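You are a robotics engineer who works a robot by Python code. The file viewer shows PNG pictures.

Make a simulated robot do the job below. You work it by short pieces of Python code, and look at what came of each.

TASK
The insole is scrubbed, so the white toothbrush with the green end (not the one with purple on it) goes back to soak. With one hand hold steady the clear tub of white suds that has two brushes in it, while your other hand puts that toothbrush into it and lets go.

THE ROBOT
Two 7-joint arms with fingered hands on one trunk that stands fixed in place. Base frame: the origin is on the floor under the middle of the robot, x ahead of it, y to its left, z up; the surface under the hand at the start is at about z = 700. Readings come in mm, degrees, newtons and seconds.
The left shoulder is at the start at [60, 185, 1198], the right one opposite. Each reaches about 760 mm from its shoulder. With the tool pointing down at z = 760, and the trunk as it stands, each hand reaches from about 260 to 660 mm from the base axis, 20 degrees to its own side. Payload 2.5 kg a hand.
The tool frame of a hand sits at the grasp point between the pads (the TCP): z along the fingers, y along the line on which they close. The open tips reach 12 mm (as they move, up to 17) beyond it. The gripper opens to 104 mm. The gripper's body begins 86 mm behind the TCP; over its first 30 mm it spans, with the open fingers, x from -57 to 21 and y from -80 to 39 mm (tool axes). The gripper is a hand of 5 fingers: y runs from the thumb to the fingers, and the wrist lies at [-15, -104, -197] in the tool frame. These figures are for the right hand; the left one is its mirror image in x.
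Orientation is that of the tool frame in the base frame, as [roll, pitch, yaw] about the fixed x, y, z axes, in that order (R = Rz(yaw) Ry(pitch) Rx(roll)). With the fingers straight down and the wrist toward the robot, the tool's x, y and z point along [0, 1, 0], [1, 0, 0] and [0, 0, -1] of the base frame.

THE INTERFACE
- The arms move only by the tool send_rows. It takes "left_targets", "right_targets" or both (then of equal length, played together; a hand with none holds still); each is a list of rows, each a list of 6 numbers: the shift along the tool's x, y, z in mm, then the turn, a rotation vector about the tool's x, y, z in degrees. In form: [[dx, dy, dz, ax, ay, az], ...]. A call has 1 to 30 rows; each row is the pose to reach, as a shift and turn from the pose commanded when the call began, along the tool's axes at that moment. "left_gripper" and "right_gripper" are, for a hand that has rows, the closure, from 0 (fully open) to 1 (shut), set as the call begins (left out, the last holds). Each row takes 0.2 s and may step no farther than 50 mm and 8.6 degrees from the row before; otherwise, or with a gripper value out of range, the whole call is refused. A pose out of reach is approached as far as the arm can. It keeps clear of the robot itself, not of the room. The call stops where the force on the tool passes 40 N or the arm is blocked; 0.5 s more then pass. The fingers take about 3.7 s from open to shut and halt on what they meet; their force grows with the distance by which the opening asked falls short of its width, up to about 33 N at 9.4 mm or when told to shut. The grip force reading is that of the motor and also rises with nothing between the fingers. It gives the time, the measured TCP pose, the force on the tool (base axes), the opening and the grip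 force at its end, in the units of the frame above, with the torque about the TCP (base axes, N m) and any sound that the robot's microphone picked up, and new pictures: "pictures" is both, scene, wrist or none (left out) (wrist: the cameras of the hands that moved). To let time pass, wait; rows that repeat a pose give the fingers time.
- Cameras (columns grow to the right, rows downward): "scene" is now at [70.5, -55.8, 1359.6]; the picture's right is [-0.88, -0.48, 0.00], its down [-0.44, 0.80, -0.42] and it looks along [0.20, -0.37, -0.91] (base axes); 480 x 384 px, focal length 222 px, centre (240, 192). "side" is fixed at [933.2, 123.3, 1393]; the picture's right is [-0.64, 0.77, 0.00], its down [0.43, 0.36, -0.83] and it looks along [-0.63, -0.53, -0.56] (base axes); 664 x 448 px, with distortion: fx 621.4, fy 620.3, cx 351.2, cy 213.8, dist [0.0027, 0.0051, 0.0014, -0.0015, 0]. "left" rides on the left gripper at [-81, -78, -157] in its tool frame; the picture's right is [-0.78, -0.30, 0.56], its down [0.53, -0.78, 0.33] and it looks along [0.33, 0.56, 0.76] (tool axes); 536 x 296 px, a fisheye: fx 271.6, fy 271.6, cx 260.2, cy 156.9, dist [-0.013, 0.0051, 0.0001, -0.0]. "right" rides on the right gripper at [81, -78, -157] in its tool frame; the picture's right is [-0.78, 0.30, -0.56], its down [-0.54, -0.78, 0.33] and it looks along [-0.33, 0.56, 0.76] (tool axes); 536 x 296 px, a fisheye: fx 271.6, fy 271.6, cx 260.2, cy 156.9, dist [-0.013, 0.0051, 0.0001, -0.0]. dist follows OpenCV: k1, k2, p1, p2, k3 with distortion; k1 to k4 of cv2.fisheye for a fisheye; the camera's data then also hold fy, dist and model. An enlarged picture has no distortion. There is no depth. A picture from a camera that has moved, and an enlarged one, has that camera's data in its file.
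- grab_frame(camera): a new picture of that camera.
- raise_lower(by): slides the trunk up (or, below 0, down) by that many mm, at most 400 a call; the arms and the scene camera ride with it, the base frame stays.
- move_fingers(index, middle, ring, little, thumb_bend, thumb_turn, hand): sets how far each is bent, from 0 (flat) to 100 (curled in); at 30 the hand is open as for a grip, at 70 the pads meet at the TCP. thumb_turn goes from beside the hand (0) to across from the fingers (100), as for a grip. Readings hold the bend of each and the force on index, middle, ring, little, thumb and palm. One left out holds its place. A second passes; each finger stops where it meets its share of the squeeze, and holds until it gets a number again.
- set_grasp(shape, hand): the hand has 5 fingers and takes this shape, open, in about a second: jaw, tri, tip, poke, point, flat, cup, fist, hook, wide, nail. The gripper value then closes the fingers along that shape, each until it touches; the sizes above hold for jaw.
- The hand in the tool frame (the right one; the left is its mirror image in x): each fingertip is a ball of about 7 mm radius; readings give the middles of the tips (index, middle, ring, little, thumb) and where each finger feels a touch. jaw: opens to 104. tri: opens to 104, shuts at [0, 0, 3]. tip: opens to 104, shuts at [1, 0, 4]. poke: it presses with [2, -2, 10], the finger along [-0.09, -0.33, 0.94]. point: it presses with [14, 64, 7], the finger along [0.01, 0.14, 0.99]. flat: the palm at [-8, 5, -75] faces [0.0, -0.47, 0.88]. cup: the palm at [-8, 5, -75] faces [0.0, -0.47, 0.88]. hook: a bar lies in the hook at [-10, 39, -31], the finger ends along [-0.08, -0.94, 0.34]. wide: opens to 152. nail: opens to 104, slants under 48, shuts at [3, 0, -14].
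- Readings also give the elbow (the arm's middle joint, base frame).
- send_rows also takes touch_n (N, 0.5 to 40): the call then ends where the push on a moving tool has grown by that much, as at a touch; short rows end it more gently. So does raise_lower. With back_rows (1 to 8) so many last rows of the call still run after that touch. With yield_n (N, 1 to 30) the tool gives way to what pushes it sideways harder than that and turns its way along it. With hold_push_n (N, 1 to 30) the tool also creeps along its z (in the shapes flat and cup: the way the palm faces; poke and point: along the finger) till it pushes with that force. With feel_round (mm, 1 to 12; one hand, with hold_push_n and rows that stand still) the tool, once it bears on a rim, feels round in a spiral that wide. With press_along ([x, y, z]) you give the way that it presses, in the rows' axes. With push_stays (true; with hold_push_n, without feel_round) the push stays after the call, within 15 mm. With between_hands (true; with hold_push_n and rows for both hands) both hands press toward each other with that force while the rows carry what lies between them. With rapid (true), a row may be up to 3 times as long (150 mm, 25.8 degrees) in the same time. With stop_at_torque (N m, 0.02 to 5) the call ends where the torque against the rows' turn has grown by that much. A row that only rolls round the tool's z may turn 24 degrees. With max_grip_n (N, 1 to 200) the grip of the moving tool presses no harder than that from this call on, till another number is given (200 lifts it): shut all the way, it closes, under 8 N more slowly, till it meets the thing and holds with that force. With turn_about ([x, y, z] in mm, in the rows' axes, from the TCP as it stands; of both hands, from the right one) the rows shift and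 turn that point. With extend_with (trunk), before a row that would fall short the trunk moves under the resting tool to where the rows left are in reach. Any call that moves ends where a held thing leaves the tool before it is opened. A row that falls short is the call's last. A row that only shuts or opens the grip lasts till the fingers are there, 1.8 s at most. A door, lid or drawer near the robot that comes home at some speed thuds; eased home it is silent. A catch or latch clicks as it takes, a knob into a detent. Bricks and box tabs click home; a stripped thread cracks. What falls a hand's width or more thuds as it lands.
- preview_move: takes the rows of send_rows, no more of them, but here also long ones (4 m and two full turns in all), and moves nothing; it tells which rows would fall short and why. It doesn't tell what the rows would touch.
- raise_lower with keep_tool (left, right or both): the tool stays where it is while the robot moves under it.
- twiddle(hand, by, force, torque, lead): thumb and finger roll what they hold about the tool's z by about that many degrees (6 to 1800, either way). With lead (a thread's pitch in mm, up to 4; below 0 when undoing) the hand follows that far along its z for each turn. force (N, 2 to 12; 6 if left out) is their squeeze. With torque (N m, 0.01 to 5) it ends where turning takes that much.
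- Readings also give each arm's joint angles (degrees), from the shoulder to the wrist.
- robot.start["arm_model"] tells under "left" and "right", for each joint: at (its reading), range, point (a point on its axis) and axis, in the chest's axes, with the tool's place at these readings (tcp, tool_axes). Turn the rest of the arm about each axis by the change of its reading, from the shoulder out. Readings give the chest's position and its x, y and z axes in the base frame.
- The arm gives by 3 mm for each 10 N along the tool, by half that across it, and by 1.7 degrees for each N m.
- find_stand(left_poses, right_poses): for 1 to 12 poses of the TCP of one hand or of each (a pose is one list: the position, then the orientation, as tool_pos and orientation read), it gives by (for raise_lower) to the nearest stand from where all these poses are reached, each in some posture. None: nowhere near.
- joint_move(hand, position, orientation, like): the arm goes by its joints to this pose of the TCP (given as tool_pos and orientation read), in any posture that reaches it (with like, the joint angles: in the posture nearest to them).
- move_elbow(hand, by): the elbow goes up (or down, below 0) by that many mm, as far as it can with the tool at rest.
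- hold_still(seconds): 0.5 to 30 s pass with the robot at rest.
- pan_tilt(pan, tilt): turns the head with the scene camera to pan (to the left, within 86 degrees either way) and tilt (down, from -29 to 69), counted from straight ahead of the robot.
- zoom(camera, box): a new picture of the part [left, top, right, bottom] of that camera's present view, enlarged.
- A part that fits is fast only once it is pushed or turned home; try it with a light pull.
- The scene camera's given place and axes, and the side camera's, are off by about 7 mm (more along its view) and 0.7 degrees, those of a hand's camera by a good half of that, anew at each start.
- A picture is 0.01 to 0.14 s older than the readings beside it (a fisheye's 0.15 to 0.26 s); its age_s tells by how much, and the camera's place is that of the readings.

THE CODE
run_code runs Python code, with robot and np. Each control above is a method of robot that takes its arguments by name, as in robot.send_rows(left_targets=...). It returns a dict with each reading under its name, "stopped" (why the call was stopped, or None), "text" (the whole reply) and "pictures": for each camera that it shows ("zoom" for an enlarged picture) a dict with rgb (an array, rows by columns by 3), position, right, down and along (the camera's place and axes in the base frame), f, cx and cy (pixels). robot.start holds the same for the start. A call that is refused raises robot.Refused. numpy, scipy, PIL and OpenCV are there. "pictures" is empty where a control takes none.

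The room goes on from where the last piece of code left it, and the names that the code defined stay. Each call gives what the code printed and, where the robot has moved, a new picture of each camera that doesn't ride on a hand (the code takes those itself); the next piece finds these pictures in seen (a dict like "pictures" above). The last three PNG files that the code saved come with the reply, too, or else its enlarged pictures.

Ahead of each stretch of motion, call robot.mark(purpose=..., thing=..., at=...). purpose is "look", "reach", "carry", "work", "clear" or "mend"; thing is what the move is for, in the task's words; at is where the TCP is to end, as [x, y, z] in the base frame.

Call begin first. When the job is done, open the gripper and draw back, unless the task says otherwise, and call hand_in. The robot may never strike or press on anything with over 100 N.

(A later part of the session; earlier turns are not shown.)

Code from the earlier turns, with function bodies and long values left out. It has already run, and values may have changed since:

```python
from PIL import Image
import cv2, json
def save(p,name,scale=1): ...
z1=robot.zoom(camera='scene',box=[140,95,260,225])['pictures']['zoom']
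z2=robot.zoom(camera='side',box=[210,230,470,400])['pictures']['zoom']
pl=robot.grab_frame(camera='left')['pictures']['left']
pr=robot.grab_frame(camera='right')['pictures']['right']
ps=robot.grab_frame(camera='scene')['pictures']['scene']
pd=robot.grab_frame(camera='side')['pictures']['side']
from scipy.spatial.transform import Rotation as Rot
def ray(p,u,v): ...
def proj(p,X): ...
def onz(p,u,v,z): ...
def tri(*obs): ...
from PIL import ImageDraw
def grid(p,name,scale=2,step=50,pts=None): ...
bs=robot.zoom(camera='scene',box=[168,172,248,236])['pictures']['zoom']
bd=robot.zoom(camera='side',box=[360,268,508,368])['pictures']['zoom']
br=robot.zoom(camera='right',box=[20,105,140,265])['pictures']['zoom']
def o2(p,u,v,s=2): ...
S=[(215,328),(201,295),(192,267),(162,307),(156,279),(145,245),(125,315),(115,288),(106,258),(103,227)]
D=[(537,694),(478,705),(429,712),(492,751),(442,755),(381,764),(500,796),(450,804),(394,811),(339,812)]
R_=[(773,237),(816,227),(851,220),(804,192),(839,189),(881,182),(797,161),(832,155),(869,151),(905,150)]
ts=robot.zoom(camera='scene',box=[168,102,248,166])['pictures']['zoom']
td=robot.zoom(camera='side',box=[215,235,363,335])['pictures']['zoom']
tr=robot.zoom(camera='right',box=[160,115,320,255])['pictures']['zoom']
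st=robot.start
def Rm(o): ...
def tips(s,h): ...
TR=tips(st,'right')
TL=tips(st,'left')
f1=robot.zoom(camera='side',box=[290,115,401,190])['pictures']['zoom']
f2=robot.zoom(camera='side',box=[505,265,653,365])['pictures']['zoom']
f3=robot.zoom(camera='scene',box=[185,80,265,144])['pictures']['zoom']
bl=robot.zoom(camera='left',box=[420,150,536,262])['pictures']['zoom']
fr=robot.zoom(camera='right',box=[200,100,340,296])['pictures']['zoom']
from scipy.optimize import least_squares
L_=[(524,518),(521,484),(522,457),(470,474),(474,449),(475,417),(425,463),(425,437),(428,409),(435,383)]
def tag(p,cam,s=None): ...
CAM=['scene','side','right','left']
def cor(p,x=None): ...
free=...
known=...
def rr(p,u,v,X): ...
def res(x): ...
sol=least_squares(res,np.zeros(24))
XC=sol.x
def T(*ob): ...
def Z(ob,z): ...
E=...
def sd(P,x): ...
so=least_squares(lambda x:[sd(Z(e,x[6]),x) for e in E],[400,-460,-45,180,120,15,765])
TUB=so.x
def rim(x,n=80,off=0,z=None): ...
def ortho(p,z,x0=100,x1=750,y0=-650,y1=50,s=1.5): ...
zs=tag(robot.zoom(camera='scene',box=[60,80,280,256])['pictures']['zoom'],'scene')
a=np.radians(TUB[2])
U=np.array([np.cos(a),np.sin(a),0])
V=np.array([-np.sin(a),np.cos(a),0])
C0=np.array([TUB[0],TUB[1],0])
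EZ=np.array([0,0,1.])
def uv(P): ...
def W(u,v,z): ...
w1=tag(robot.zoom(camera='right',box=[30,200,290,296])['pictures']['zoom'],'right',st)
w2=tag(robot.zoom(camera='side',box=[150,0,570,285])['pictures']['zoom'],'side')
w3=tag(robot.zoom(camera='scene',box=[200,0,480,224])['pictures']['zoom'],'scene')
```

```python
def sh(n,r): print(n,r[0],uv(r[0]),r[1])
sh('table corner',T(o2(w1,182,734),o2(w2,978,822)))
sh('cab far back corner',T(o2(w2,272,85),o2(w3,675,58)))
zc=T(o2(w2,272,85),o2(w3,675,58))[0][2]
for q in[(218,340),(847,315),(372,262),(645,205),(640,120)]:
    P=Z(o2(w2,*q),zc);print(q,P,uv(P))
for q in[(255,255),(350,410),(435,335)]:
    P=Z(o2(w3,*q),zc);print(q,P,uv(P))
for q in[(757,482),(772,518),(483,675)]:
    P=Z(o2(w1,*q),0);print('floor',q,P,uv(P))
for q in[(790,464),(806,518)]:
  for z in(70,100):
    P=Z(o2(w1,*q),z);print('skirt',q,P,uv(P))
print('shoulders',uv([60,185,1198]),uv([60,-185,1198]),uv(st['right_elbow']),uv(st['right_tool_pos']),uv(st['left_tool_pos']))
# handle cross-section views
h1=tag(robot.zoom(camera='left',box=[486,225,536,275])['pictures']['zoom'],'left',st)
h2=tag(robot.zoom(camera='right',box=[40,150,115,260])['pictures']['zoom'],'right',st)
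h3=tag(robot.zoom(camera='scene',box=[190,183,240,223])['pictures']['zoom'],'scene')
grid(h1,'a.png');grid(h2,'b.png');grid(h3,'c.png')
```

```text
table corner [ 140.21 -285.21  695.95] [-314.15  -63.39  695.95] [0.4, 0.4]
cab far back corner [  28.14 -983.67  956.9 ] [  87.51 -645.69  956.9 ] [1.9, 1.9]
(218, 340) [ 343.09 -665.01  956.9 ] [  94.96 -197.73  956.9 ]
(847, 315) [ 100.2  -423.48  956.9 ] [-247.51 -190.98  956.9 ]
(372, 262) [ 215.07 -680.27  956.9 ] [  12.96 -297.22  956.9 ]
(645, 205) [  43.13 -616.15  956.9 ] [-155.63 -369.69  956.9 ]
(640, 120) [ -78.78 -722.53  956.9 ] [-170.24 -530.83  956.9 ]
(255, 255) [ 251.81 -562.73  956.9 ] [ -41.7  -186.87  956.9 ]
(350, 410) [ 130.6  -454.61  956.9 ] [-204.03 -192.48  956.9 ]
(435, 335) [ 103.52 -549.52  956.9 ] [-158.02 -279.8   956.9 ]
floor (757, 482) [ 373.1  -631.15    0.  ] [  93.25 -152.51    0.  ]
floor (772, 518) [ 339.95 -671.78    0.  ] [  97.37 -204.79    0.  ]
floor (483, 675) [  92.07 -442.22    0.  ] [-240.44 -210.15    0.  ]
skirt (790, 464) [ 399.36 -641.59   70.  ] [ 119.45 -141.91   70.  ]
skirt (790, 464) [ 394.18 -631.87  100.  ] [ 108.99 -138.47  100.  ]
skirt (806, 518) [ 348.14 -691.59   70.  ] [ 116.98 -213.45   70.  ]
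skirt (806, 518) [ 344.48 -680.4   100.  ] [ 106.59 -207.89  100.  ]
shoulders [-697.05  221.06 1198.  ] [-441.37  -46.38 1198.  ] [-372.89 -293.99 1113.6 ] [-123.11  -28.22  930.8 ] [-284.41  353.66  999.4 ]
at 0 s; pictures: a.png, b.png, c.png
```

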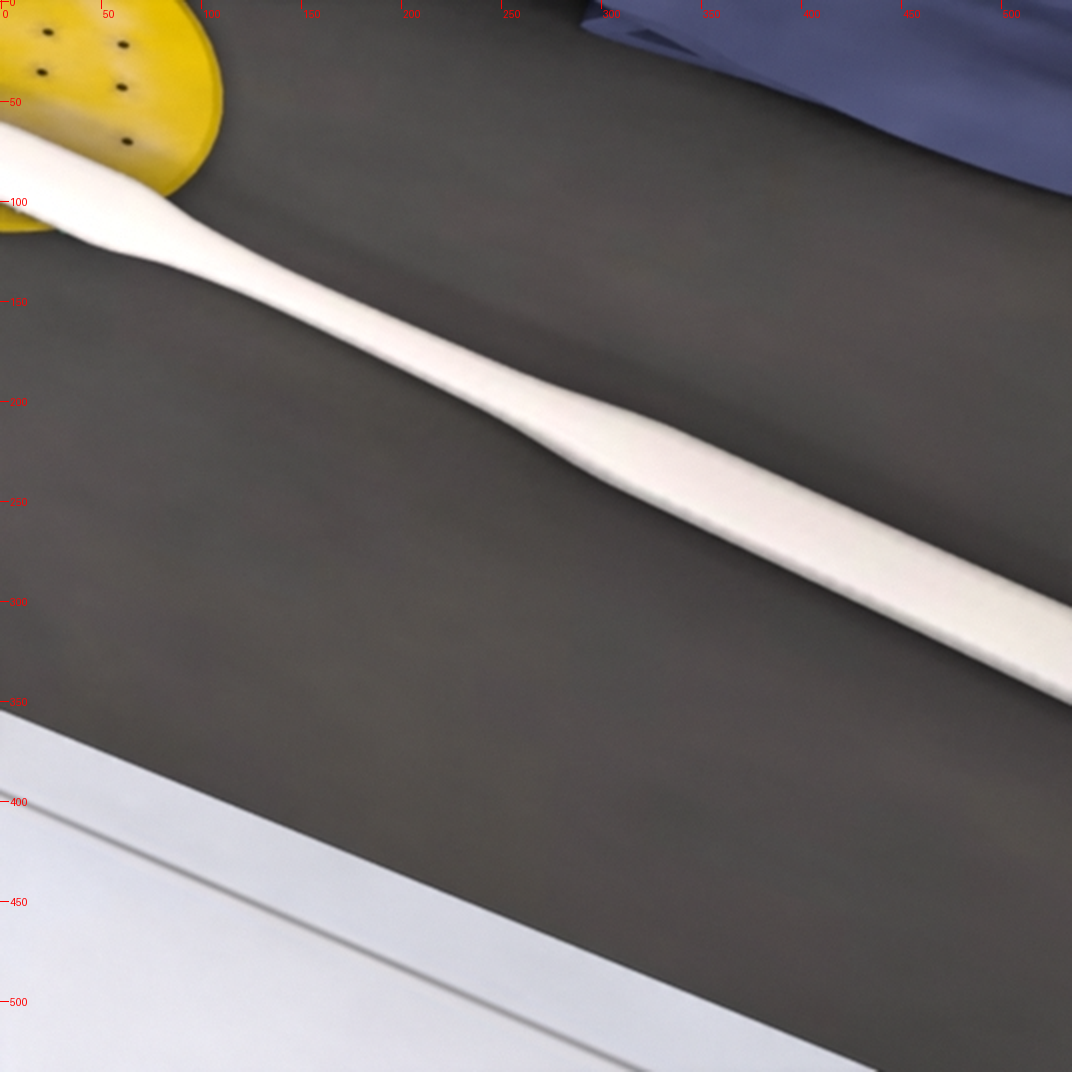

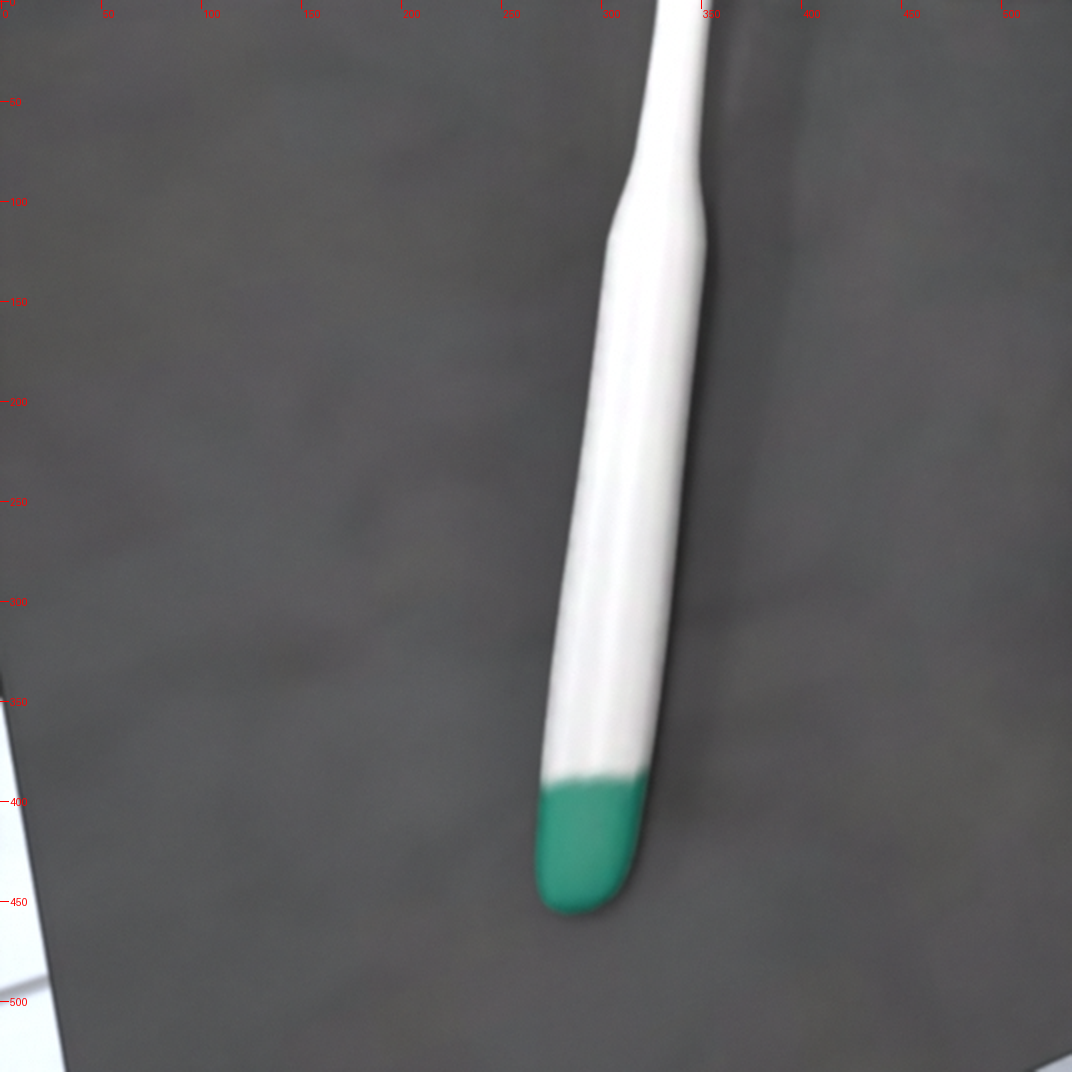

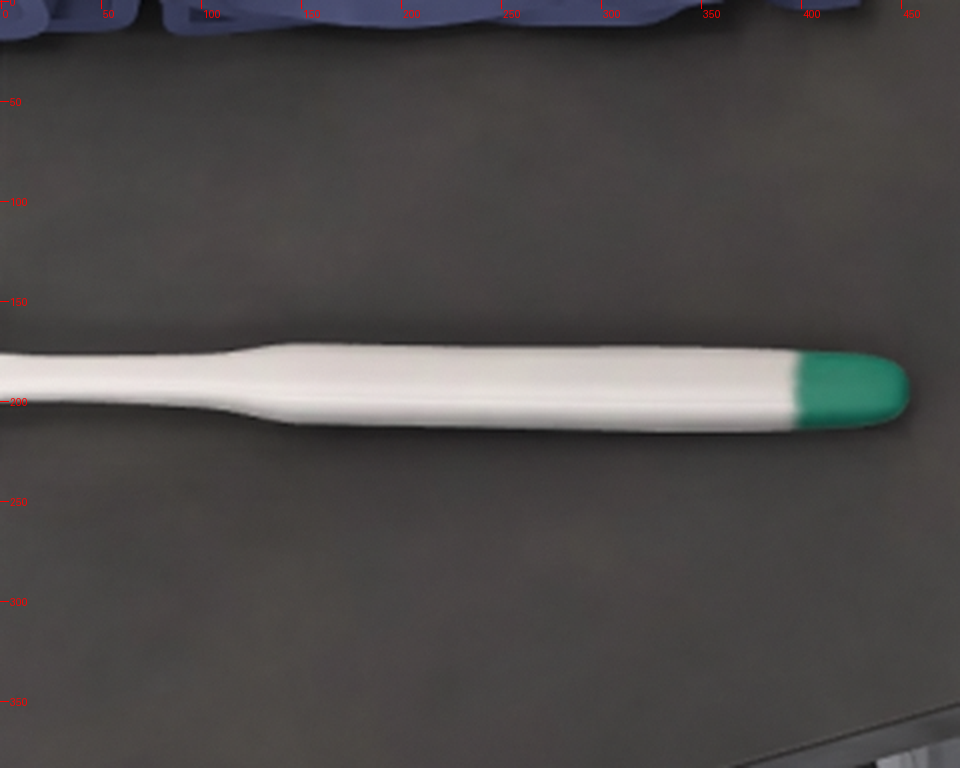

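```python
AM=st['arm_model']
def fk(h,q,cz):
    m=AM[h]; R=np.eye(3); t=np.zeros(3); pts=[];axs=[]
    for i in range(7):
        p=np.array(m['point'][i]);a=np.array(m['axis'][i]);a=a/np.linalg.norm(a)
        pts.append(R@p+t);axs.append(R@a)
        Ri=Rot.from_rotvec(a*np.radians(q[i]-m['at'][i])).as_matrix()
        t=t+R@(p-Ri@p);R=R@Ri
    o=np.array([0,0,cz])
    return R@np.array(m['tcp'])+t+o,R@np.array(m['tool_axes']).T,np.array(pts)+o,np.array(axs)
def ik(h,q,P,R,cz,it=60):
    q=np.array(q,float);rg=np.array(AM[h]['range'])
    for _ in range(it):
        p,Rc,pts,axs=fk(h,q,cz)
        e=np.r_[(P-p)/300,Rot.from_matrix(R@Rc.T).as_rotvec()]
        if np.linalg.norm(e)<1e-4:break
        J=np.vstack([np.cross(axs,p-pts).T/300,axs.T])
        dq=J.T@np.linalg.solve(J@J.T+1e-3*np.eye(6),e)
        q=np.clip(q+np.degrees(dq)*min(1,.15/abs(dq).max()),rg[:,0],rg[:,1])
    return q,np.linalg.norm(e)*300
def ori(az,tx=0,ty=0):
    # tool y at azimuth az (tub frame), then turns about tool y and tool x
    y=np.cos(np.radians(az))*U+np.sin(np.radians(az))*V; z=-EZ; x=np.cross(y,z)
    return np.stack([x,y,z],1)@Rot.from_euler('y',ty,degrees=True).as_matrix()@Rot.from_euler('x',tx,degrees=True).as_matrix()
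def eul(R): return Rot.from_matrix(R).as_euler('xyz',degrees=True)
from scipy.spatial.transform import Slerp
def rows(P0,R0,path): return [[float(x) for x in np.r_[R0.T@(P-P0),Rot.from_matrix(R0.T@R).as_rotvec(degrees=True)]] for P,R in path]
def bez(ps,t):
    ps=[np.array(p,float) for p in ps]
    while len(ps)>1: ps=[a+(b-a)*t for a,b in zip(ps,ps[1:])]
    return ps[0]
def ease(t): t=np.clip(t,0,1); return .5*t+.5*(3*t*t-2*t**3)
def curve(ps,Ra,Rb,n,r0=0,r1=1):
    s=Slerp([0,1],Rot.from_matrix([Ra,Rb]))
    return [(bez(ps,ease(i/n)),s(ease((i/n-r0)/(r1-r0))).as_matrix()) for i in range(1,n+1)]
def sim(h,q,path,cz,every=3):
    for i,(P,R) in enumerate(path):
        q,e=ik(h,q,P,R,cz); _,_,pts,_=fk(h,q,cz)
        if i%every==every-1 or i==len(path)-1:
            cam=P+R@np.array([81 if h=='right' else -81,-78,-157])
            print(i,q.round(0),'e%.1f'%e,'tcp',uv(P).round(0),'el',uv(pts[3]).round(0),'wr',uv(pts[5]).round(0),'cam',uv(cam).round(0))
    return q
GE=np.array([211.2,-288.1,0]);HT=np.array([374.5,-194.0,0]);BD=(HT-GE)/np.linalg.norm(HT-GE)
azb=np.degrees(np.arctan2(BD@V,BD@U));print(azb)
Rg=ori(azb+90,ty=-12); Pg=GE+BD*83+EZ*710; print(Rg,Pg,uv(Pg))
P0=np.array(st['right_tool_pos']);R0=Rm(st['right_orientation'])
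Rp=ori(93,ty=6,tx=8);Pp=W(-28,-11,752)
for cz in(1198,1085):
    print('cz',cz)
    Ps=P0+EZ*(cz-1198)
    q=sim('right',st['right_joint angles'],curve([Ps,Pg+EZ*120,Pg],R0,Rg,20),cz)
    q=sim('right',q,curve([Pg,Pg+EZ*150,Pp+EZ*150,Pp],Rg,Rp,20),cz)
PL0=np.array(st['left_tool_pos']);RL0=Rm(st['left_orientation'])
Rh=ori(-5,tx=-30);Ph=W(-80,27,748)
sim('left',st['left_joint angles'],curve([PL0-EZ*113,Ph+EZ*80-U*60,Ph],RL0,Rh,20),1085)
print(robot.preview_move(right_targets=rows(P0,R0,curve([P0,Pg+EZ*120,Pg],R0,Rg,14)+curve([Pg,Pg+EZ*150,Pp+EZ*150,Pp],Rg,Rp,14)))['text'])
print(robot.find_stand(left_poses=[list(np.r_[Ph,eul(Rh)])],right_poses=[list(np.r_[Pg,eul(Rg)]),list(np.r_[Pp,eul(Rp)])])['text'])
```

```text
73.66411893625254
[[-0.85 -0.5   0.18]
 [-0.49  0.87  0.1 ]
 [-0.21  0.   -0.98]] [ 283.11 -246.66  710.  ] [-237.49   63.23  710.  ]
cz 1198
2 [-61.  53.  52. 128.  72. -51.  -7.] e0.0 tcp [-146.  -10.  909.] el [-375. -296. 1116.] wr [-196. -107. 1105.] cam [-260.  -31. 1063.]
5 [-62.  57.  43. 125.  80. -43. -29.] e0.0 tcp [-175.   13.  878.] el [-363. -294. 1121.] wr [-199.  -98. 1070.] cam [-282.  -45. 1027.]
8 [-57.  64.  28. 119.  93. -39. -57.] e0.0 tcp [-201.   34.  839.] el [-329. -282. 1125.] wr [-192.  -81. 1030.] cam [-286.  -62.  983.]
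11 [-35.  70.   1. 110. 104. -41. -85.] e0.0 tcp [-221.   50.  798.] el [-291. -255. 1113.] wr [-177.  -57.  989.] cam [-269.  -74.  938.]
14 [ -14.   62.  -17.   99.  100.  -57. -104.] e0.0 tcp [-233.   59.  758.] el [-288. -225. 1065.] wr [-161.  -28.  951.] cam [-239.  -76.  895.]
17 [  -2.   55.  -26.   89.   94.  -68. -118.] e0.0 tcp [-237.   63.  725.] el [-284. -195. 1035.] wr [-149.   -3.  920.] cam [-209.  -71.  862.]
19 [   2.   52.  -29.   84.   92.  -72. -126.] e0.0 tcp [-237.   63.  710.] el [-282. -179. 1024.] wr [-145.    8.  906.] cam [-194.  -66.  847.]
2 [  -2.   59.  -24.   94.   96.  -70. -114.] e0.0 tcp [-231.   61.  754.] el [-275. -200. 1050.] wr [-142.    1.  950.] cam [-202.  -68.  894.]
5 [  -4.   67.  -18.   98.  102.  -70. -102.] e0.0 tcp [-203.   51.  803.] el [-264. -216. 1084.] wr [-121.  -15. 1000.] cam [-194.  -75.  949.]
8 [ -2.  71. -13.  92. 108. -72. -94.] e0.0 tcp [-152.   33.  838.] el [-254. -219. 1107.] wr [ -79.  -39. 1037.] cam [-166.  -83.  991.]
11 [  8.  69. -16.  78. 106. -77. -89.] e0.0 tcp [-95.  13. 844.] el [-244. -204. 1100.] wr [ -32.  -63. 1045.] cam [-128.  -89. 1005.]
14 [ 19.  63. -20.  61. 100. -79. -87.] e0.0 tcp [-50.  -3. 820.] el [-234. -175. 1081.] wr [   2.  -79. 1024.] cam [-99. -87. 988.]
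17 [ 26.  56. -23.  46.  94. -76. -87.] e0.0 tcp [-30. -10. 778.] el [-227. -144. 1064.] wr [ 14. -85. 985.] cam [-88. -77. 950.]
19 [ 29.  52. -25.  38.  92. -73. -87.] e0.0 tcp [-28. -11. 752.] el [-226. -127. 1055.] wr [ 13. -85. 959.] cam [-88. -70. 926.]
cz 1085
2 [-61.  53.  57. 130.  74. -55.  -7.] e0.0 tcp [-146.  -10.  819.] el [-375. -296. 1005.] wr [-196. -107. 1014.] cam [-260.  -31.  973.]
5 [-62.  55.  55. 130.  85. -54. -26.] e0.0 tcp [-175.   13.  815.] el [-369. -296. 1009.] wr [-199.  -98. 1008.] cam [-282.  -45.  965.]
8 [-61.  60.  49. 128.  95. -54. -49.] e0.0 tcp [-201.   34.  803.] el [-347. -290. 1014.] wr [-192.  -81.  994.] cam [-286.  -62.  948.]
11 [-57.  69.  38. 123. 105. -55. -72.] e0.0 tcp [-221.   50.  782.] el [-309. -275. 1025.] wr [-177.  -57.  973.] cam [-269.  -74.  922.]
14 [-50.  84.  21. 116. 117. -50. -97.] e0.0 tcp [-233.   59.  753.] el [-257. -243. 1059.] wr [-161.  -28.  946.] cam [-239.  -76.  891.]
17 [ -63.  105.   20.  110.  138.  -42. -125.] e0.0 tcp [-237.   63.  725.] el [-206. -180. 1103.] wr [-149.   -3.  920.] cam [-209.  -71.  862.]
19 [ -66.  115.   15.  106.  150.  -40. -140.] e1.2 tcp [-237.   63.  710.] el [-189. -140. 1116.] wr [-144.    9.  907.] cam [-194.  -66.  847.]
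2 [ -47.  113.    3.  111.  148.  -42. -129.] e0.0 tcp [-231.   61.  754.] el [-204. -163. 1143.] wr [-142.    1.  950.] cam [-202.  -68.  894.]
5 [ -26.  114.  -11.  111.  152.  -48. -119.] e0.0 tcp [-203.   51.  803.] el [-224. -182. 1172.] wr [-121.  -15. 1000.] cam [-194.  -75.  949.]
8 [ -19.  117.  -16.  102.  158.  -55. -113.] e0.0 tcp [-152.   33.  838.] el [-233. -184. 1189.] wr [ -79.  -39. 1037.] cam [-166.  -83.  991.]
11 [ -26.  117.  -11.   87.  163.  -60. -107.] e0.0 tcp [-95.  13. 844.] el [-224. -174. 1183.] wr [ -32.  -63. 1045.] cam [-128.  -89. 1005.]
14 [ -41.  115.   -0.   74.  164.  -61. -101.] e0.0 tcp [-50.  -3. 820.] el [-207. -161. 1157.] wr [   2.  -79. 1024.] cam [-99. -87. 988.]
17 [-59. 113.  13.  65. 164. -57. -96.] e0.0 tcp [-30. -10. 778.] el [-195. -152. 1126.] wr [ 14. -85. 984.] cam [-88. -77. 950.]
19 [-66. 113.  19.  63. 164. -54. -93.] e16.2 tcp [-28. -11. 752.] el [-192. -148. 1113.] wr [ 15. -82. 969.] cam [-88. -70. 926.]
2 [  42.   -5.  -50.  109.    1. -111.   48.] e0.0 tcp [-255.  288.  874.] el [-532.  323.  896.] wr [-356.  232. 1065.] cam [-274.  174. 1028.]
5 [  40.  -13.  -61.  101.   -4. -102.   53.] e0.0 tcp [-216.  207.  855.] el [-517.  285.  893.] wr [-338.  159. 1036.] cam [-261.   92. 1004.]
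8 [ 39. -21. -71.  89.  -9. -88.  56.] e0.0 tcp [-174.  130.  831.] el [-504.  250.  897.] wr [-319.   97.  999.] cam [-249.   20.  971.]
11 [ 47. -23. -84.  74.  -4. -72.  67.] e25.6 tcp [-137.   73.  805.] el [-484.  254.  921.] wr [-299.   71.  948.] cam [-241.  -28.  933.]
14 [ 47. -23. -90.  62.  -7. -57.  71.] e78.2 tcp [-108.   40.  780.] el [-485.  253.  920.] wr [-285.   87.  890.] cam [-236.  -47.  894.]
17 [ 43. -23. -90.  52. -15. -43.  70.] e105.0 tcp [-88.  28. 758.] el [-492.  245.  910.] wr [-280.  107.  847.] cam [-234.  -46.  861.]
19 [ 42. -23. -90.  48. -19. -36.  71.] e114.4 tcp [-80.  27. 748.] el [-494.  243.  907.] wr [-278.  120.  829.] cam [-233.  -41.  845.]
every row is in reach
right fingertips at the last pose, as now bent (base frame): [[415.0, -396.0, 742.0], [429.0, -406.0, 739.0], [442.0, -417.0, 741.0], [455.0, -428.0, 759.0], [346.0, -489.0, 759.0]]
by: None
at 0 s; pictures: scene, side
```

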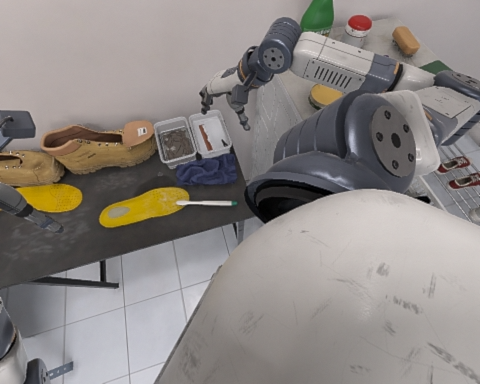

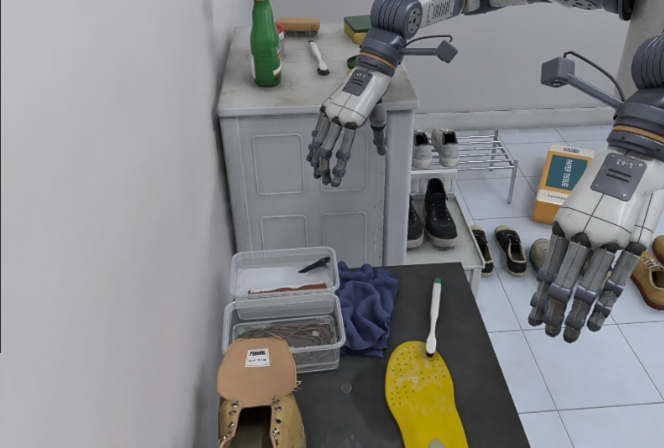

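```python
from scipy.optimize import minimize
rg=np.array(AM['left']['range'])
r=minimize(lambda q:fk('left',q,1198)[2][5][1],[60,-23,-90,60,0,0,0],bounds=rg);print(r.x,r.fun)
def ikb(h,P,R,cz,q0):
    rg=np.array(AM[h]['range'])
    def f(q):
        p,Rc,_,_=fk(h,q,cz); return np.r_[P-p,300*Rot.from_matrix(R@Rc.T).as_rotvec(),.003*(q-q0)]
    s=least_squares(f,np.clip(q0,rg[:,0]+.1,rg[:,1]-.1),bounds=rg.T); return s.x,np.linalg.norm(s.fun[:6])
Pc=W(-76,48,750);print(Pc)
for az in(-30,-45,-60):
  for tx in(-30,-40,-50,-60):
    Rh=ori(az,tx=tx)
    out=[(cz,)+ikb('left',Pc,Rh,cz,np.array([60,-22,-90,60,0,-30,70.])) for cz in(1100,1075,1050,1025,1000,975,950,925)]
    print(az,tx,(Pc+Rh@[15,-104,-197]).round(0),[(o[0],round(o[2])) for o in out],robot.find_stand(left_poses=[list(np.r_[Pc,eul(Rh)])])['text'])
```

```text
[ 60.   -23.   -90.01  71.39  -0.     0.     0.  ] -199.68453370683483
[ 389.32 -369.26  750.  ]
-30 -30 [ 351. -184.  869.] [(1100, 16), (1075, 10), (1050, 4), (1025, 0), (1000, 0), (975, 0), (950, 0), (925, 0)] by: -300.0
-30 -40 [ 346. -167.  834.] [(1100, 11), (1075, 3), (1050, 0), (1025, 0), (1000, 0), (975, 0), (950, 0), (925, 0)] by: -300.0
-30 -50 [ 343. -156.  797.] [(1100, 16), (1075, 6), (1050, 0), (1025, 0), (1000, 0), (975, 0), (950, 0), (925, 0)] by: -400.0
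-30 -60 [ 341. -151.  758.] [(1100, 30), (1075, 18), (1050, 7), (1025, 0), (1000, 0), (975, 0), (950, 0), (925, 0)] by: -400.0
-45 -30 [ 400. -180.  869.] [(1100, 32), (1075, 25), (1050, 19), (1025, 14), (1000, 9), (975, 6), (950, 3), (925, 2)] by: -300.0
-45 -40 [ 400. -163.  834.] [(1100, 31), (1075, 22), (1050, 14), (1025, 7), (1000, 1), (975, 0), (950, 0), (925, 0)] by: -300.0
-45 -50 [ 399. -151.  797.] [(1100, 37), (1075, 27), (1050, 17), (1025, 9), (1000, 1), (975, 0), (950, 0), (925, 0)] by: -400.0
-45 -60 [ 399. -146.  758.] [(1100, 50), (1075, 39), (1050, 28), (1025, 19), (1000, 10), (975, 2), (950, 0), (925, 0)] by: -400.0
-60 -30 [ 449. -190.  869.] [(1100, 59), (1075, 52), (1050, 46), (1025, 41), (1000, 36), (975, 32), (950, 30), (925, 28)] by: None
-60 -40 [ 453. -172.  834.] [(1100, 60), (1075, 52), (1050, 45), (1025, 38), (1000, 32), (975, 27), (950, 23), (925, 20)] by: None
-60 -50 [ 456. -161.  797.] [(1100, 68), (1075, 59), (1050, 50), (1025, 42), (1000, 35), (975, 29), (950, 23), (925, 19)] by: None
-60 -60 [ 457. -157.  758.] [(1100, 81), (1075, 70), (1050, 61), (1025, 52), (1000, 43), (975, 36), (950, 29), (925, 24)] by: None
at 0 s; pictures: scene, side
```

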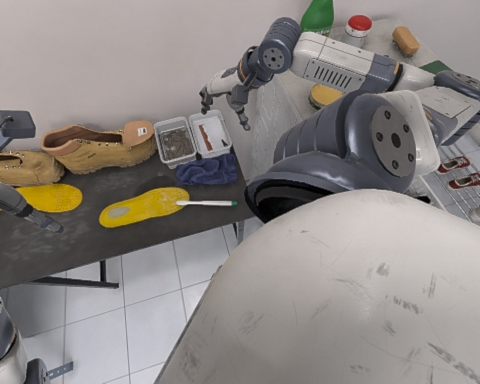

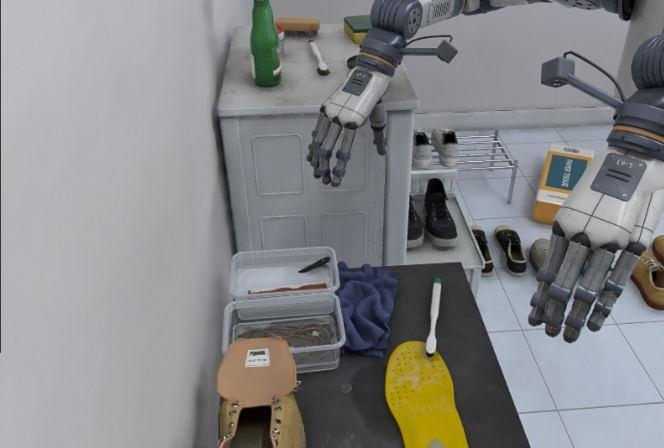

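```python
import time
def okL(P,R,d):
    r=robot.find_stand(left_poses=[[float(x) for x in np.r_[P+EZ*d,eul(R)]]]); return r.get('by')
t=time.time()
for az,tx in[(-30,-40),(-20,-40),(-30,-50),(-20,-50),(-10,-45),(-40,-45)]:
    print(az,tx,[(d,okL(Pc,ori(az,tx=tx),d)) for d in(125,150,175,200,225,250,275,300,350)],time.time()-t)
Rh=ori(-25,tx=-40)
for d in(150,200,250,300):
    r=robot.preview_move(left_targets=rows(PL0,RL0,curve([PL0,Pc+EZ*(d+60)-Rh[:,1]*40,Pc+EZ*d],RL0,Rh,20)))
    print(d,r['text'],r.keys())
```

```text
-30 -40 [(125, -200.0), (150, -200.0), (175, -200.0), (200, -100.0), (225, -100.0), (250, -100.0), (275, -100.0), (300, 0.0), (350, 0.0)] 0.41020774841308594
-20 -40 [(125, -200.0), (150, -200.0), (175, -200.0), (200, -100.0), (225, -100.0), (250, -100.0), (275, -100.0), (300, 0.0), (350, 0.0)] 0.7851157188415527
-30 -50 [(125, -300.0), (150, -200.0), (175, -200.0), (200, -200.0), (225, -200.0), (250, -100.0), (275, -100.0), (300, -100.0), (350, 0.0)] 1.153383493423462
-20 -50 [(125, -300.0), (150, -200.0), (175, -200.0), (200, -200.0), (225, -200.0), (250, -100.0), (275, -100.0), (300, -100.0), (350, 0.0)] 1.5353341102600098
-10 -45 [(125, -300.0), (150, -300.0), (175, -300.0), (200, -200.0), (225, -200.0), (250, -200.0), (275, -200.0), (300, -100.0), (350, -100.0)] 1.9518144130706787
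-40 -45 [(125, -200.0), (150, -200.0), (175, -200.0), (200, -200.0), (225, -100.0), (250, -100.0), (275, -100.0), (300, -100.0), (350, 0.0)] 2.3799872398376465
150 left hand would fall short: row 17, 18, 19, 20 (row 17: the arm would meet the robot's body; short by 7.0 mm and 3.0 degrees; the last pose is in reach with the trunk moved by -50.0 mm; with extend_with the robot looks for a place from which the rows are in reach)
left fingertips at the last pose, as now bent (base frame): [[401.0, -414.0, 935.0], [417.0, -410.0, 935.0], [432.0, -402.0, 938.0], [441.0, -383.0, 951.0], [374.0, -328.0, 860.0]] dict_keys(['stopped', 'text', 'left hand would fall short', 'left fingertips at the last pose, as now bent (base frame)', 'pictures'])
200 every row is in reach
left fingertips at the last pose, as now bent (base frame): [[401.0, -414.0, 985.0], [417.0, -410.0, 985.0], [432.0, -402.0, 988.0], [441.0, -383.0, 1001.0], [374.0, -328.0, 910.0]] dict_keys(['stopped', 'text', 'every row is in reach', 'left fingertips at the last pose, as now bent (base frame)', 'pictures'])
250 every row is in reach
left fingertips at the last pose, as now bent (base frame): [[401.0, -414.0, 1035.0], [417.0, -410.0, 1035.0], [432.0, -402.0, 1038.0], [441.0, -383.0, 1051.0], [374.0, -328.0, 960.0]] dict_keys(['stopped', 'text', 'every row is in reach', 'left fingertips at the last pose, as now bent (base frame)', 'pictures'])
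300 every row is in reach
left fingertips at the last pose, as now bent (base frame): [[401.0, -414.0, 1085.0], [417.0, -410.0, 1085.0], [432.0, -402.0, 1088.0], [441.0, -383.0, 1101.0], [374.0, -328.0, 1010.0]] dict_keys(['stopped', 'text', 'every row is in reach', 'left fingertips at the last pose, as now bent (base frame)', 'pictures'])
at 0 s; pictures: scene, side
```

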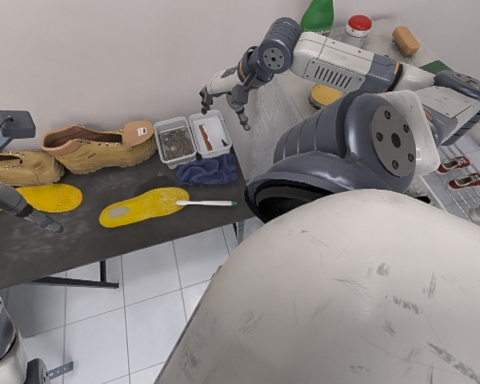

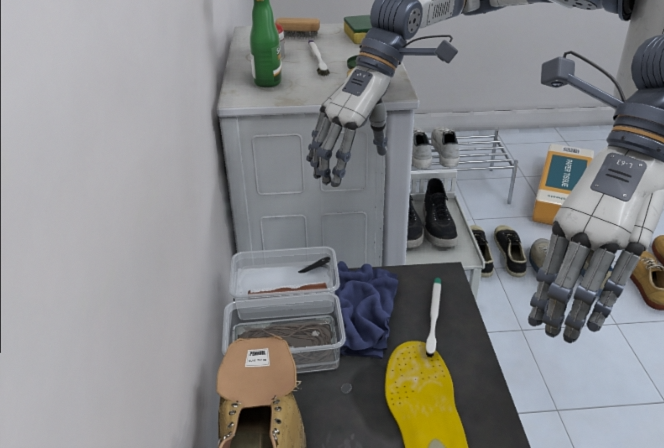

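```python
import re
def pvL(P,R,d):
    r=robot.preview_move(left_targets=rows(PL0,RL0,curve([PL0,P+EZ*(d+60)-R[:,1]*40,P+EZ*d],RL0,R,16)))
    if 'every row' in r['text']: return 'ok'
    m=re.search(r'row ([\d, ]+) \(row \d+: (.*?); short by ([\d.]+) mm',r['text'])
    return (m.group(1).split(',')[0]+':'+m.group(2)[-4:]+m.group(3)) if m else r['text'][:80]
for P in(W(-76,48,750),W(-81,38,748),W(-81,28,748)):
    print(uv(P),P)
    for az,tx in[(-40,-40),(-30,-30),(-30,-40),(-20,-35),(-20,-45),(-10,-35),(-10,-45)]:
        print(az,tx,[(d,pvL(P,ori(az,tx=tx),d)) for d in(175,200,225,250,275,300)])
k1=tag(robot.zoom(camera='right',box=[150,130,215,195])['pictures']['zoom'],'right',st)
k2=tag(robot.zoom(camera='side',box=[300,255,400,325])['pictures']['zoom'],'side')
k3=tag(robot.zoom(camera='scene',box=[170,135,240,191])['pictures']['zoom'],'scene')
grid(k1,'a.png');grid(k2,'b.png');grid(k3,'c.png')
```

```text
[-76.  48. 750.] [ 389.32 -369.26  750.  ]
-40 -40 [(175, 'ok'), (200, 'ok'), (225, 'ok'), (250, 'ok'), (275, 'ok'), (300, 'ok')]
-30 -30 [(175, '15:body4.0'), (200, 'ok'), (225, 'ok'), (250, 'ok'), (275, 'ok'), (300, 'ok')]
-30 -40 [(175, 'ok'), (200, 'ok'), (225, 'ok'), (250, 'ok'), (275, 'ok'), (300, 'ok')]
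-20 -35 [(175, '14:body3.0'), (200, 'ok'), (225, 'ok'), (250, 'ok'), (275, 'ok'), (300, 'ok')]
-20 -45 [(175, '15:body5.0'), (200, 'ok'), (225, 'ok'), (250, 'ok'), (275, 'ok'), (300, 'ok')]
-10 -35 [(175, '11:body17.0'), (200, '11:body9.0'), (225, '12:body14.0'), (250, '12:der)12.0'), (275, '12:der)14.0'), (300, '12:der)15.0')]
-10 -45 [(175, '11:body9.0'), (200, '12:body15.0'), (225, '13:body10.0'), (250, 'ok'), (275, 'ok'), (300, 'ok')]
[-81.  38. 748.] [ 378.8  -373.03  748.  ]
-40 -40 [(175, '16:body3.0'), (200, 'ok'), (225, 'ok'), (250, 'ok'), (275, 'ok'), (300, 'ok')]
-30 -30 [(175, '15:body7.0'), (200, 'ok'), (225, 'ok'), (250, 'ok'), (275, 'ok'), (300, 'ok')]
-30 -40 [(175, 'ok'), (200, 'ok'), (225, 'ok'), (250, 'ok'), (275, 'ok'), (300, 'ok')]
-20 -35 [(175, '13:body11.0'), (200, 'ok'), (225, 'ok'), (250, 'ok'), (275, 'ok'), (300, 'ok')]
-20 -45 [(175, '14:body6.0'), (200, 'ok'), (225, 'ok'), (250, 'ok'), (275, 'ok'), (300, 'ok')]
-10 -35 [(175, '10:body10.0'), (200, '11:body19.0'), (225, '11:body15.0'), (250, '11:der)12.0'), (275, '11:der)14.0'), (300, '11:der)15.0')]
-10 -45 [(175, '10:body11.0'), (200, '11:body16.0'), (225, '12:body15.0'), (250, '12:body7.0'), (275, 'ok'), (300, 'ok')]
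[-81.  28. 748.] [ 371.89 -380.26  748.  ]
-40 -40 [(175, '15:body3.0'), (200, 'ok'), (225, 'ok'), (250, 'ok'), (275, 'ok'), (300, 'ok')]
-30 -30 [(175, '13:body6.0'), (200, '15:body7.0'), (225, 'ok'), (250, 'ok'), (275, 'ok'), (300, 'ok')]
-30 -40 [(175, '14:body3.0'), (200, 'ok'), (225, 'ok'), (250, 'ok'), (275, 'ok'), (300, 'ok')]
-20 -35 [(175, '12:body15.0'), (200, '13:body11.0'), (225, 'ok'), (250, 'ok'), (275, 'ok'), (300, 'ok')]
-20 -45 [(175, '12:body7.0'), (200, '14:body7.0'), (225, 'ok'), (250, 'ok'), (275, 'ok'), (300, 'ok')]
-10 -35 [(175, '10:body23.0'), (200, '10:body22.0'), (225, '10:der)11.0'), (250, '10:der)12.0'), (275, '10:der)14.0'), (300, '10:der)14.0')]
-10 -45 [(175, '10:body23.0'), (200, '10:body12.0'), (225, '10:body10.0'), (250, '11:body17.0'), (275, '11:der)16.0'), (300, '11:der)20.0')]
at 0 s; pictures: scene, side, a.png, b.png, c.png
```

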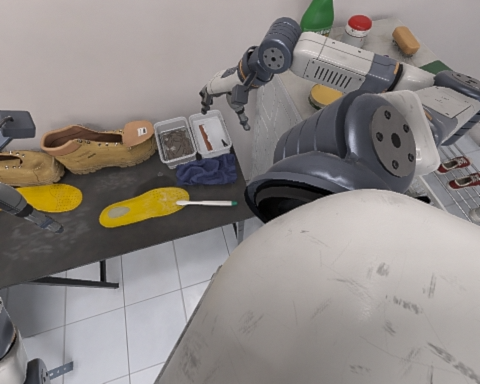

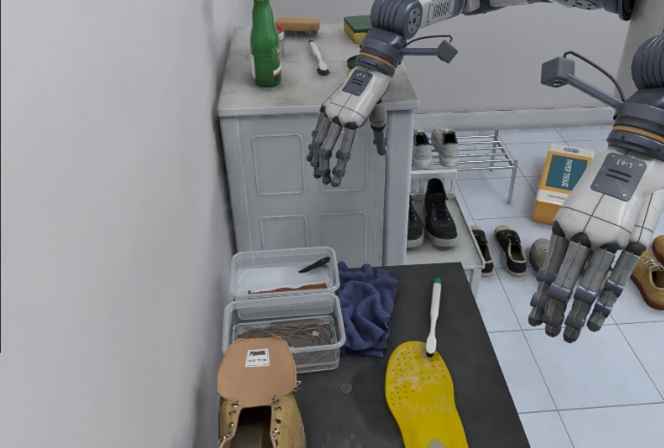

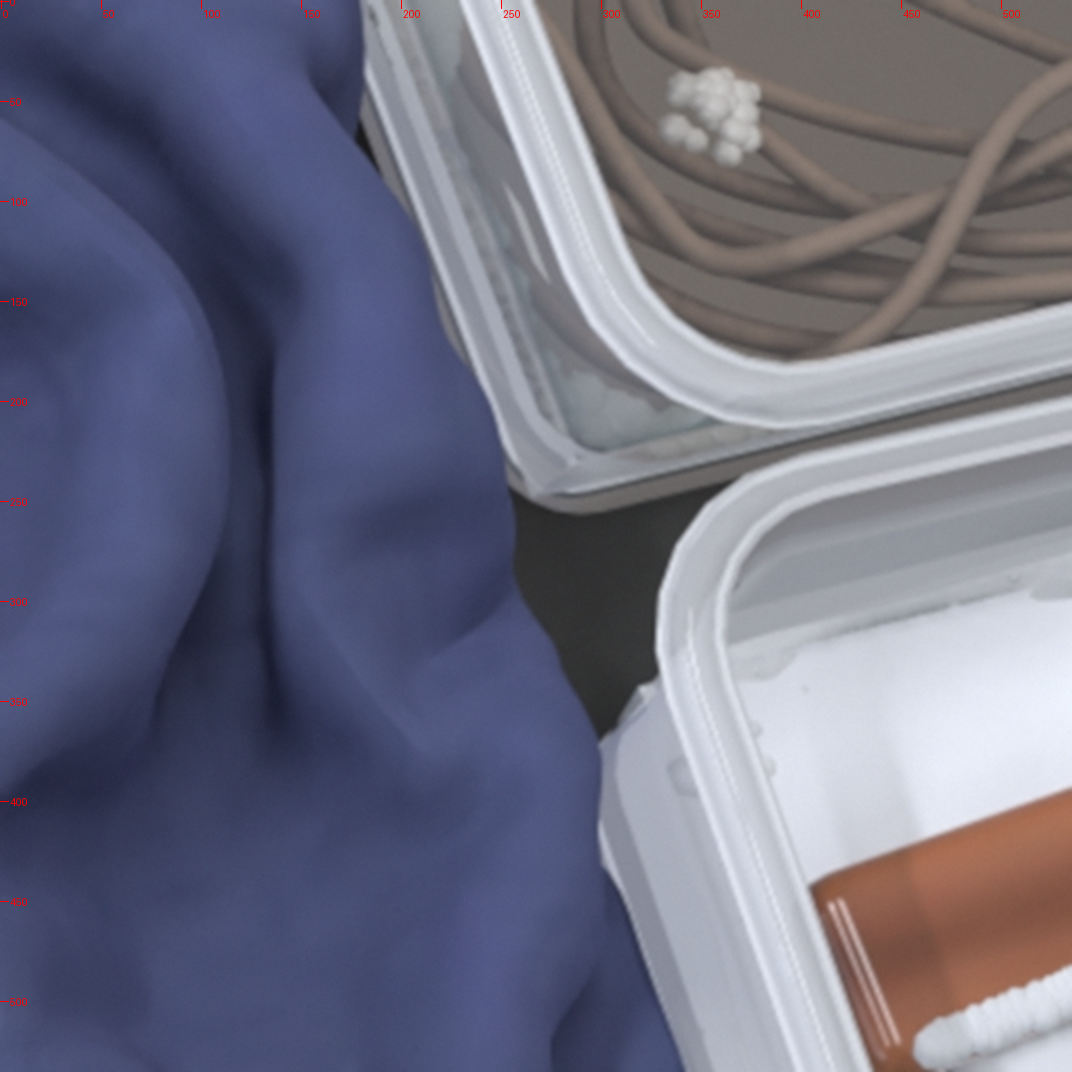

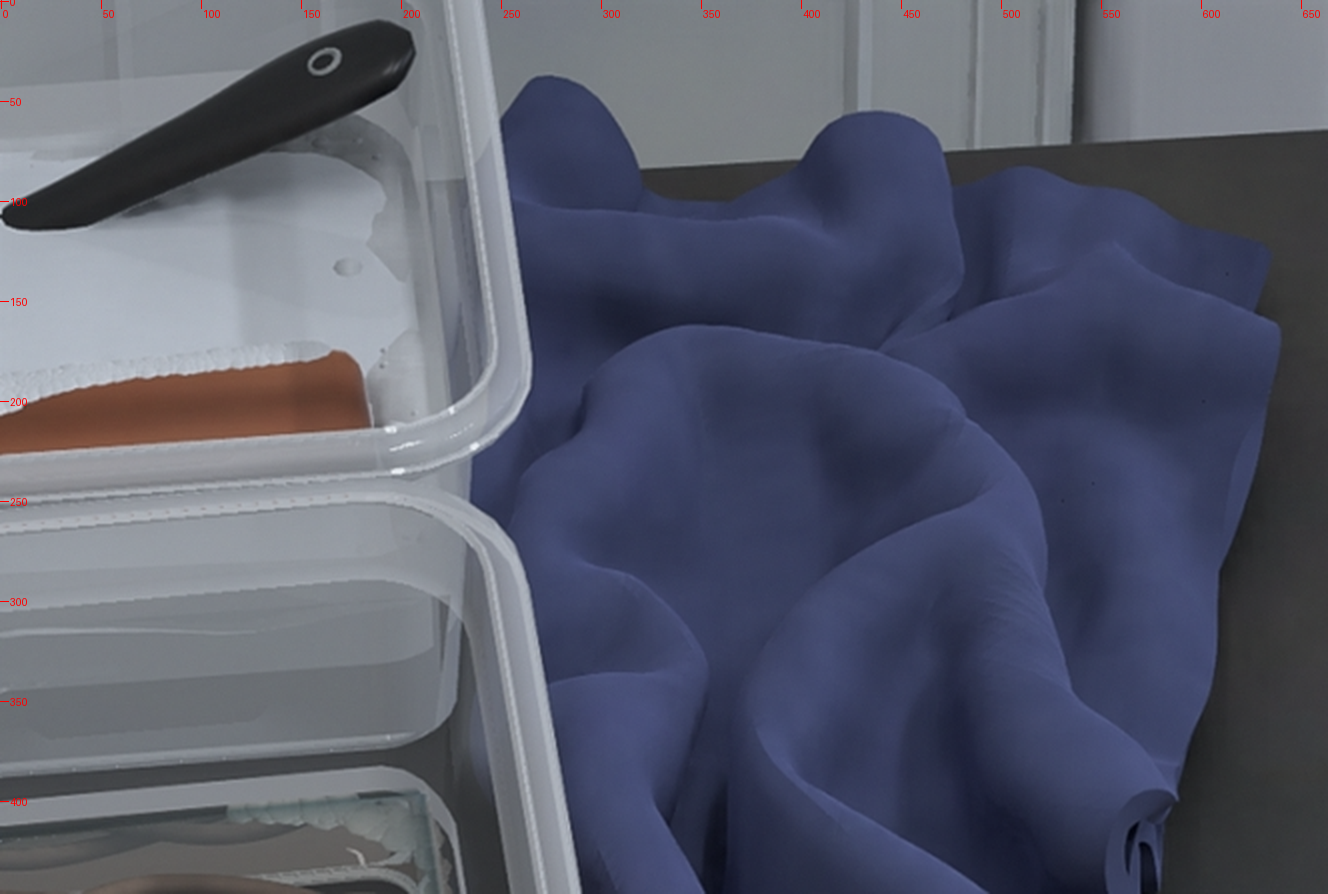

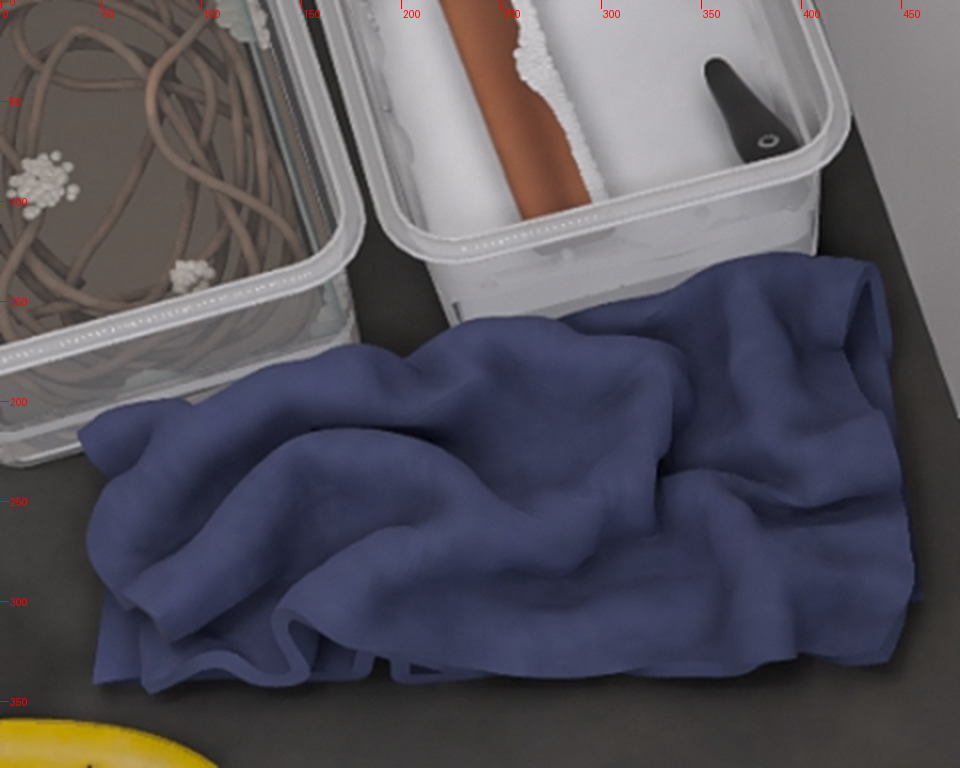

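```python
robot.mark(purpose='reach',thing='white toothbrush with the green end',at=[283,-247,709])
s=robot.set_grasp(shape='tri',hand='right'); print(s['text'])
g1=tag(robot.zoom(camera='side',box=[260,60,460,195])['pictures']['zoom'],'side')
g2=tag(robot.zoom(camera='scene',box=[185,60,285,140])['pictures']['zoom'],'scene')
grid(cor(g1),'a.png',1.5,pts=tips(s,'right'));grid(cor(g2),'b.png',pts=tips(s,'right'))
```

```text
time_s: 0.9
left_tool_pos: [449.8, -4.3, 999.4]
left_orientation: [180.0, 0.0, 90.0]
left_wrist_force: [0.6, -0.1, 0.6]
left_torque: [0.0, 0.02, -0.01]
left_width: 103.7
left_grip_force: 0.1
left_shape: jaw
left_bend: [30.0, 30.0, 30.0, 30.0, 30.0, 97.0]
left_finger forces: [0.1, 0.0, 0.0, 0.0, 0.0, 0.1]
left_fingertips: [[-5.5, 58.0, 3.8], [10.9, 58.9, 3.9], [28.2, 59.8, 0.1], [42.4, 57.1, -18.6], [0.2, -59.1, 2.0]]
left_joint angles: [44.3, 1.2, -41.2, 110.6, 6.3, -115.2, 43.6]
left_elbow: [257.5, 177.7, 1016.0]
right_tool_pos: [302.5, -391.9, 930.9]
right_orientation: [-179.9, 0.0, 89.9]
right_wrist_force: [0.5, 0.6, -0.1]
right_torque: [-0.01, -0.01, -0.01]
right_width: 102.3
right_grip_force: 0.1
right_shape: tri
right_bend: [31.0, 30.0, 92.0, 92.0, 30.0, 97.0]
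right_finger forces: [0.0, 0.1, 0.0, 0.0, 0.0, 0.0]
right_fingertips: [[8.9, 58.0, 2.4], [-8.6, 58.8, 4.3], [-24.8, -7.7, -49.6], [-35.6, -8.5, -56.6], [0.0, -58.9, 2.2]]
right_joint angles: [-60.0, 53.3, 57.0, 127.7, 67.4, -57.5, 6.5]
right_elbow: [-64.7, -410.9, 1116.5]
trunk travel left (down, up): [-593.0, 347.0]
chest position: [-1.1, 0.6, 1197.5]
chest axes: [[1.0, 0.0, 0.0], [0.0, 1.0, 0.0], [0.0, 0.0, 1.0]]
head pan, tilt: [-61.4, 65.4]
at 1 s; pictures: scene, side, a.png, b.png
```

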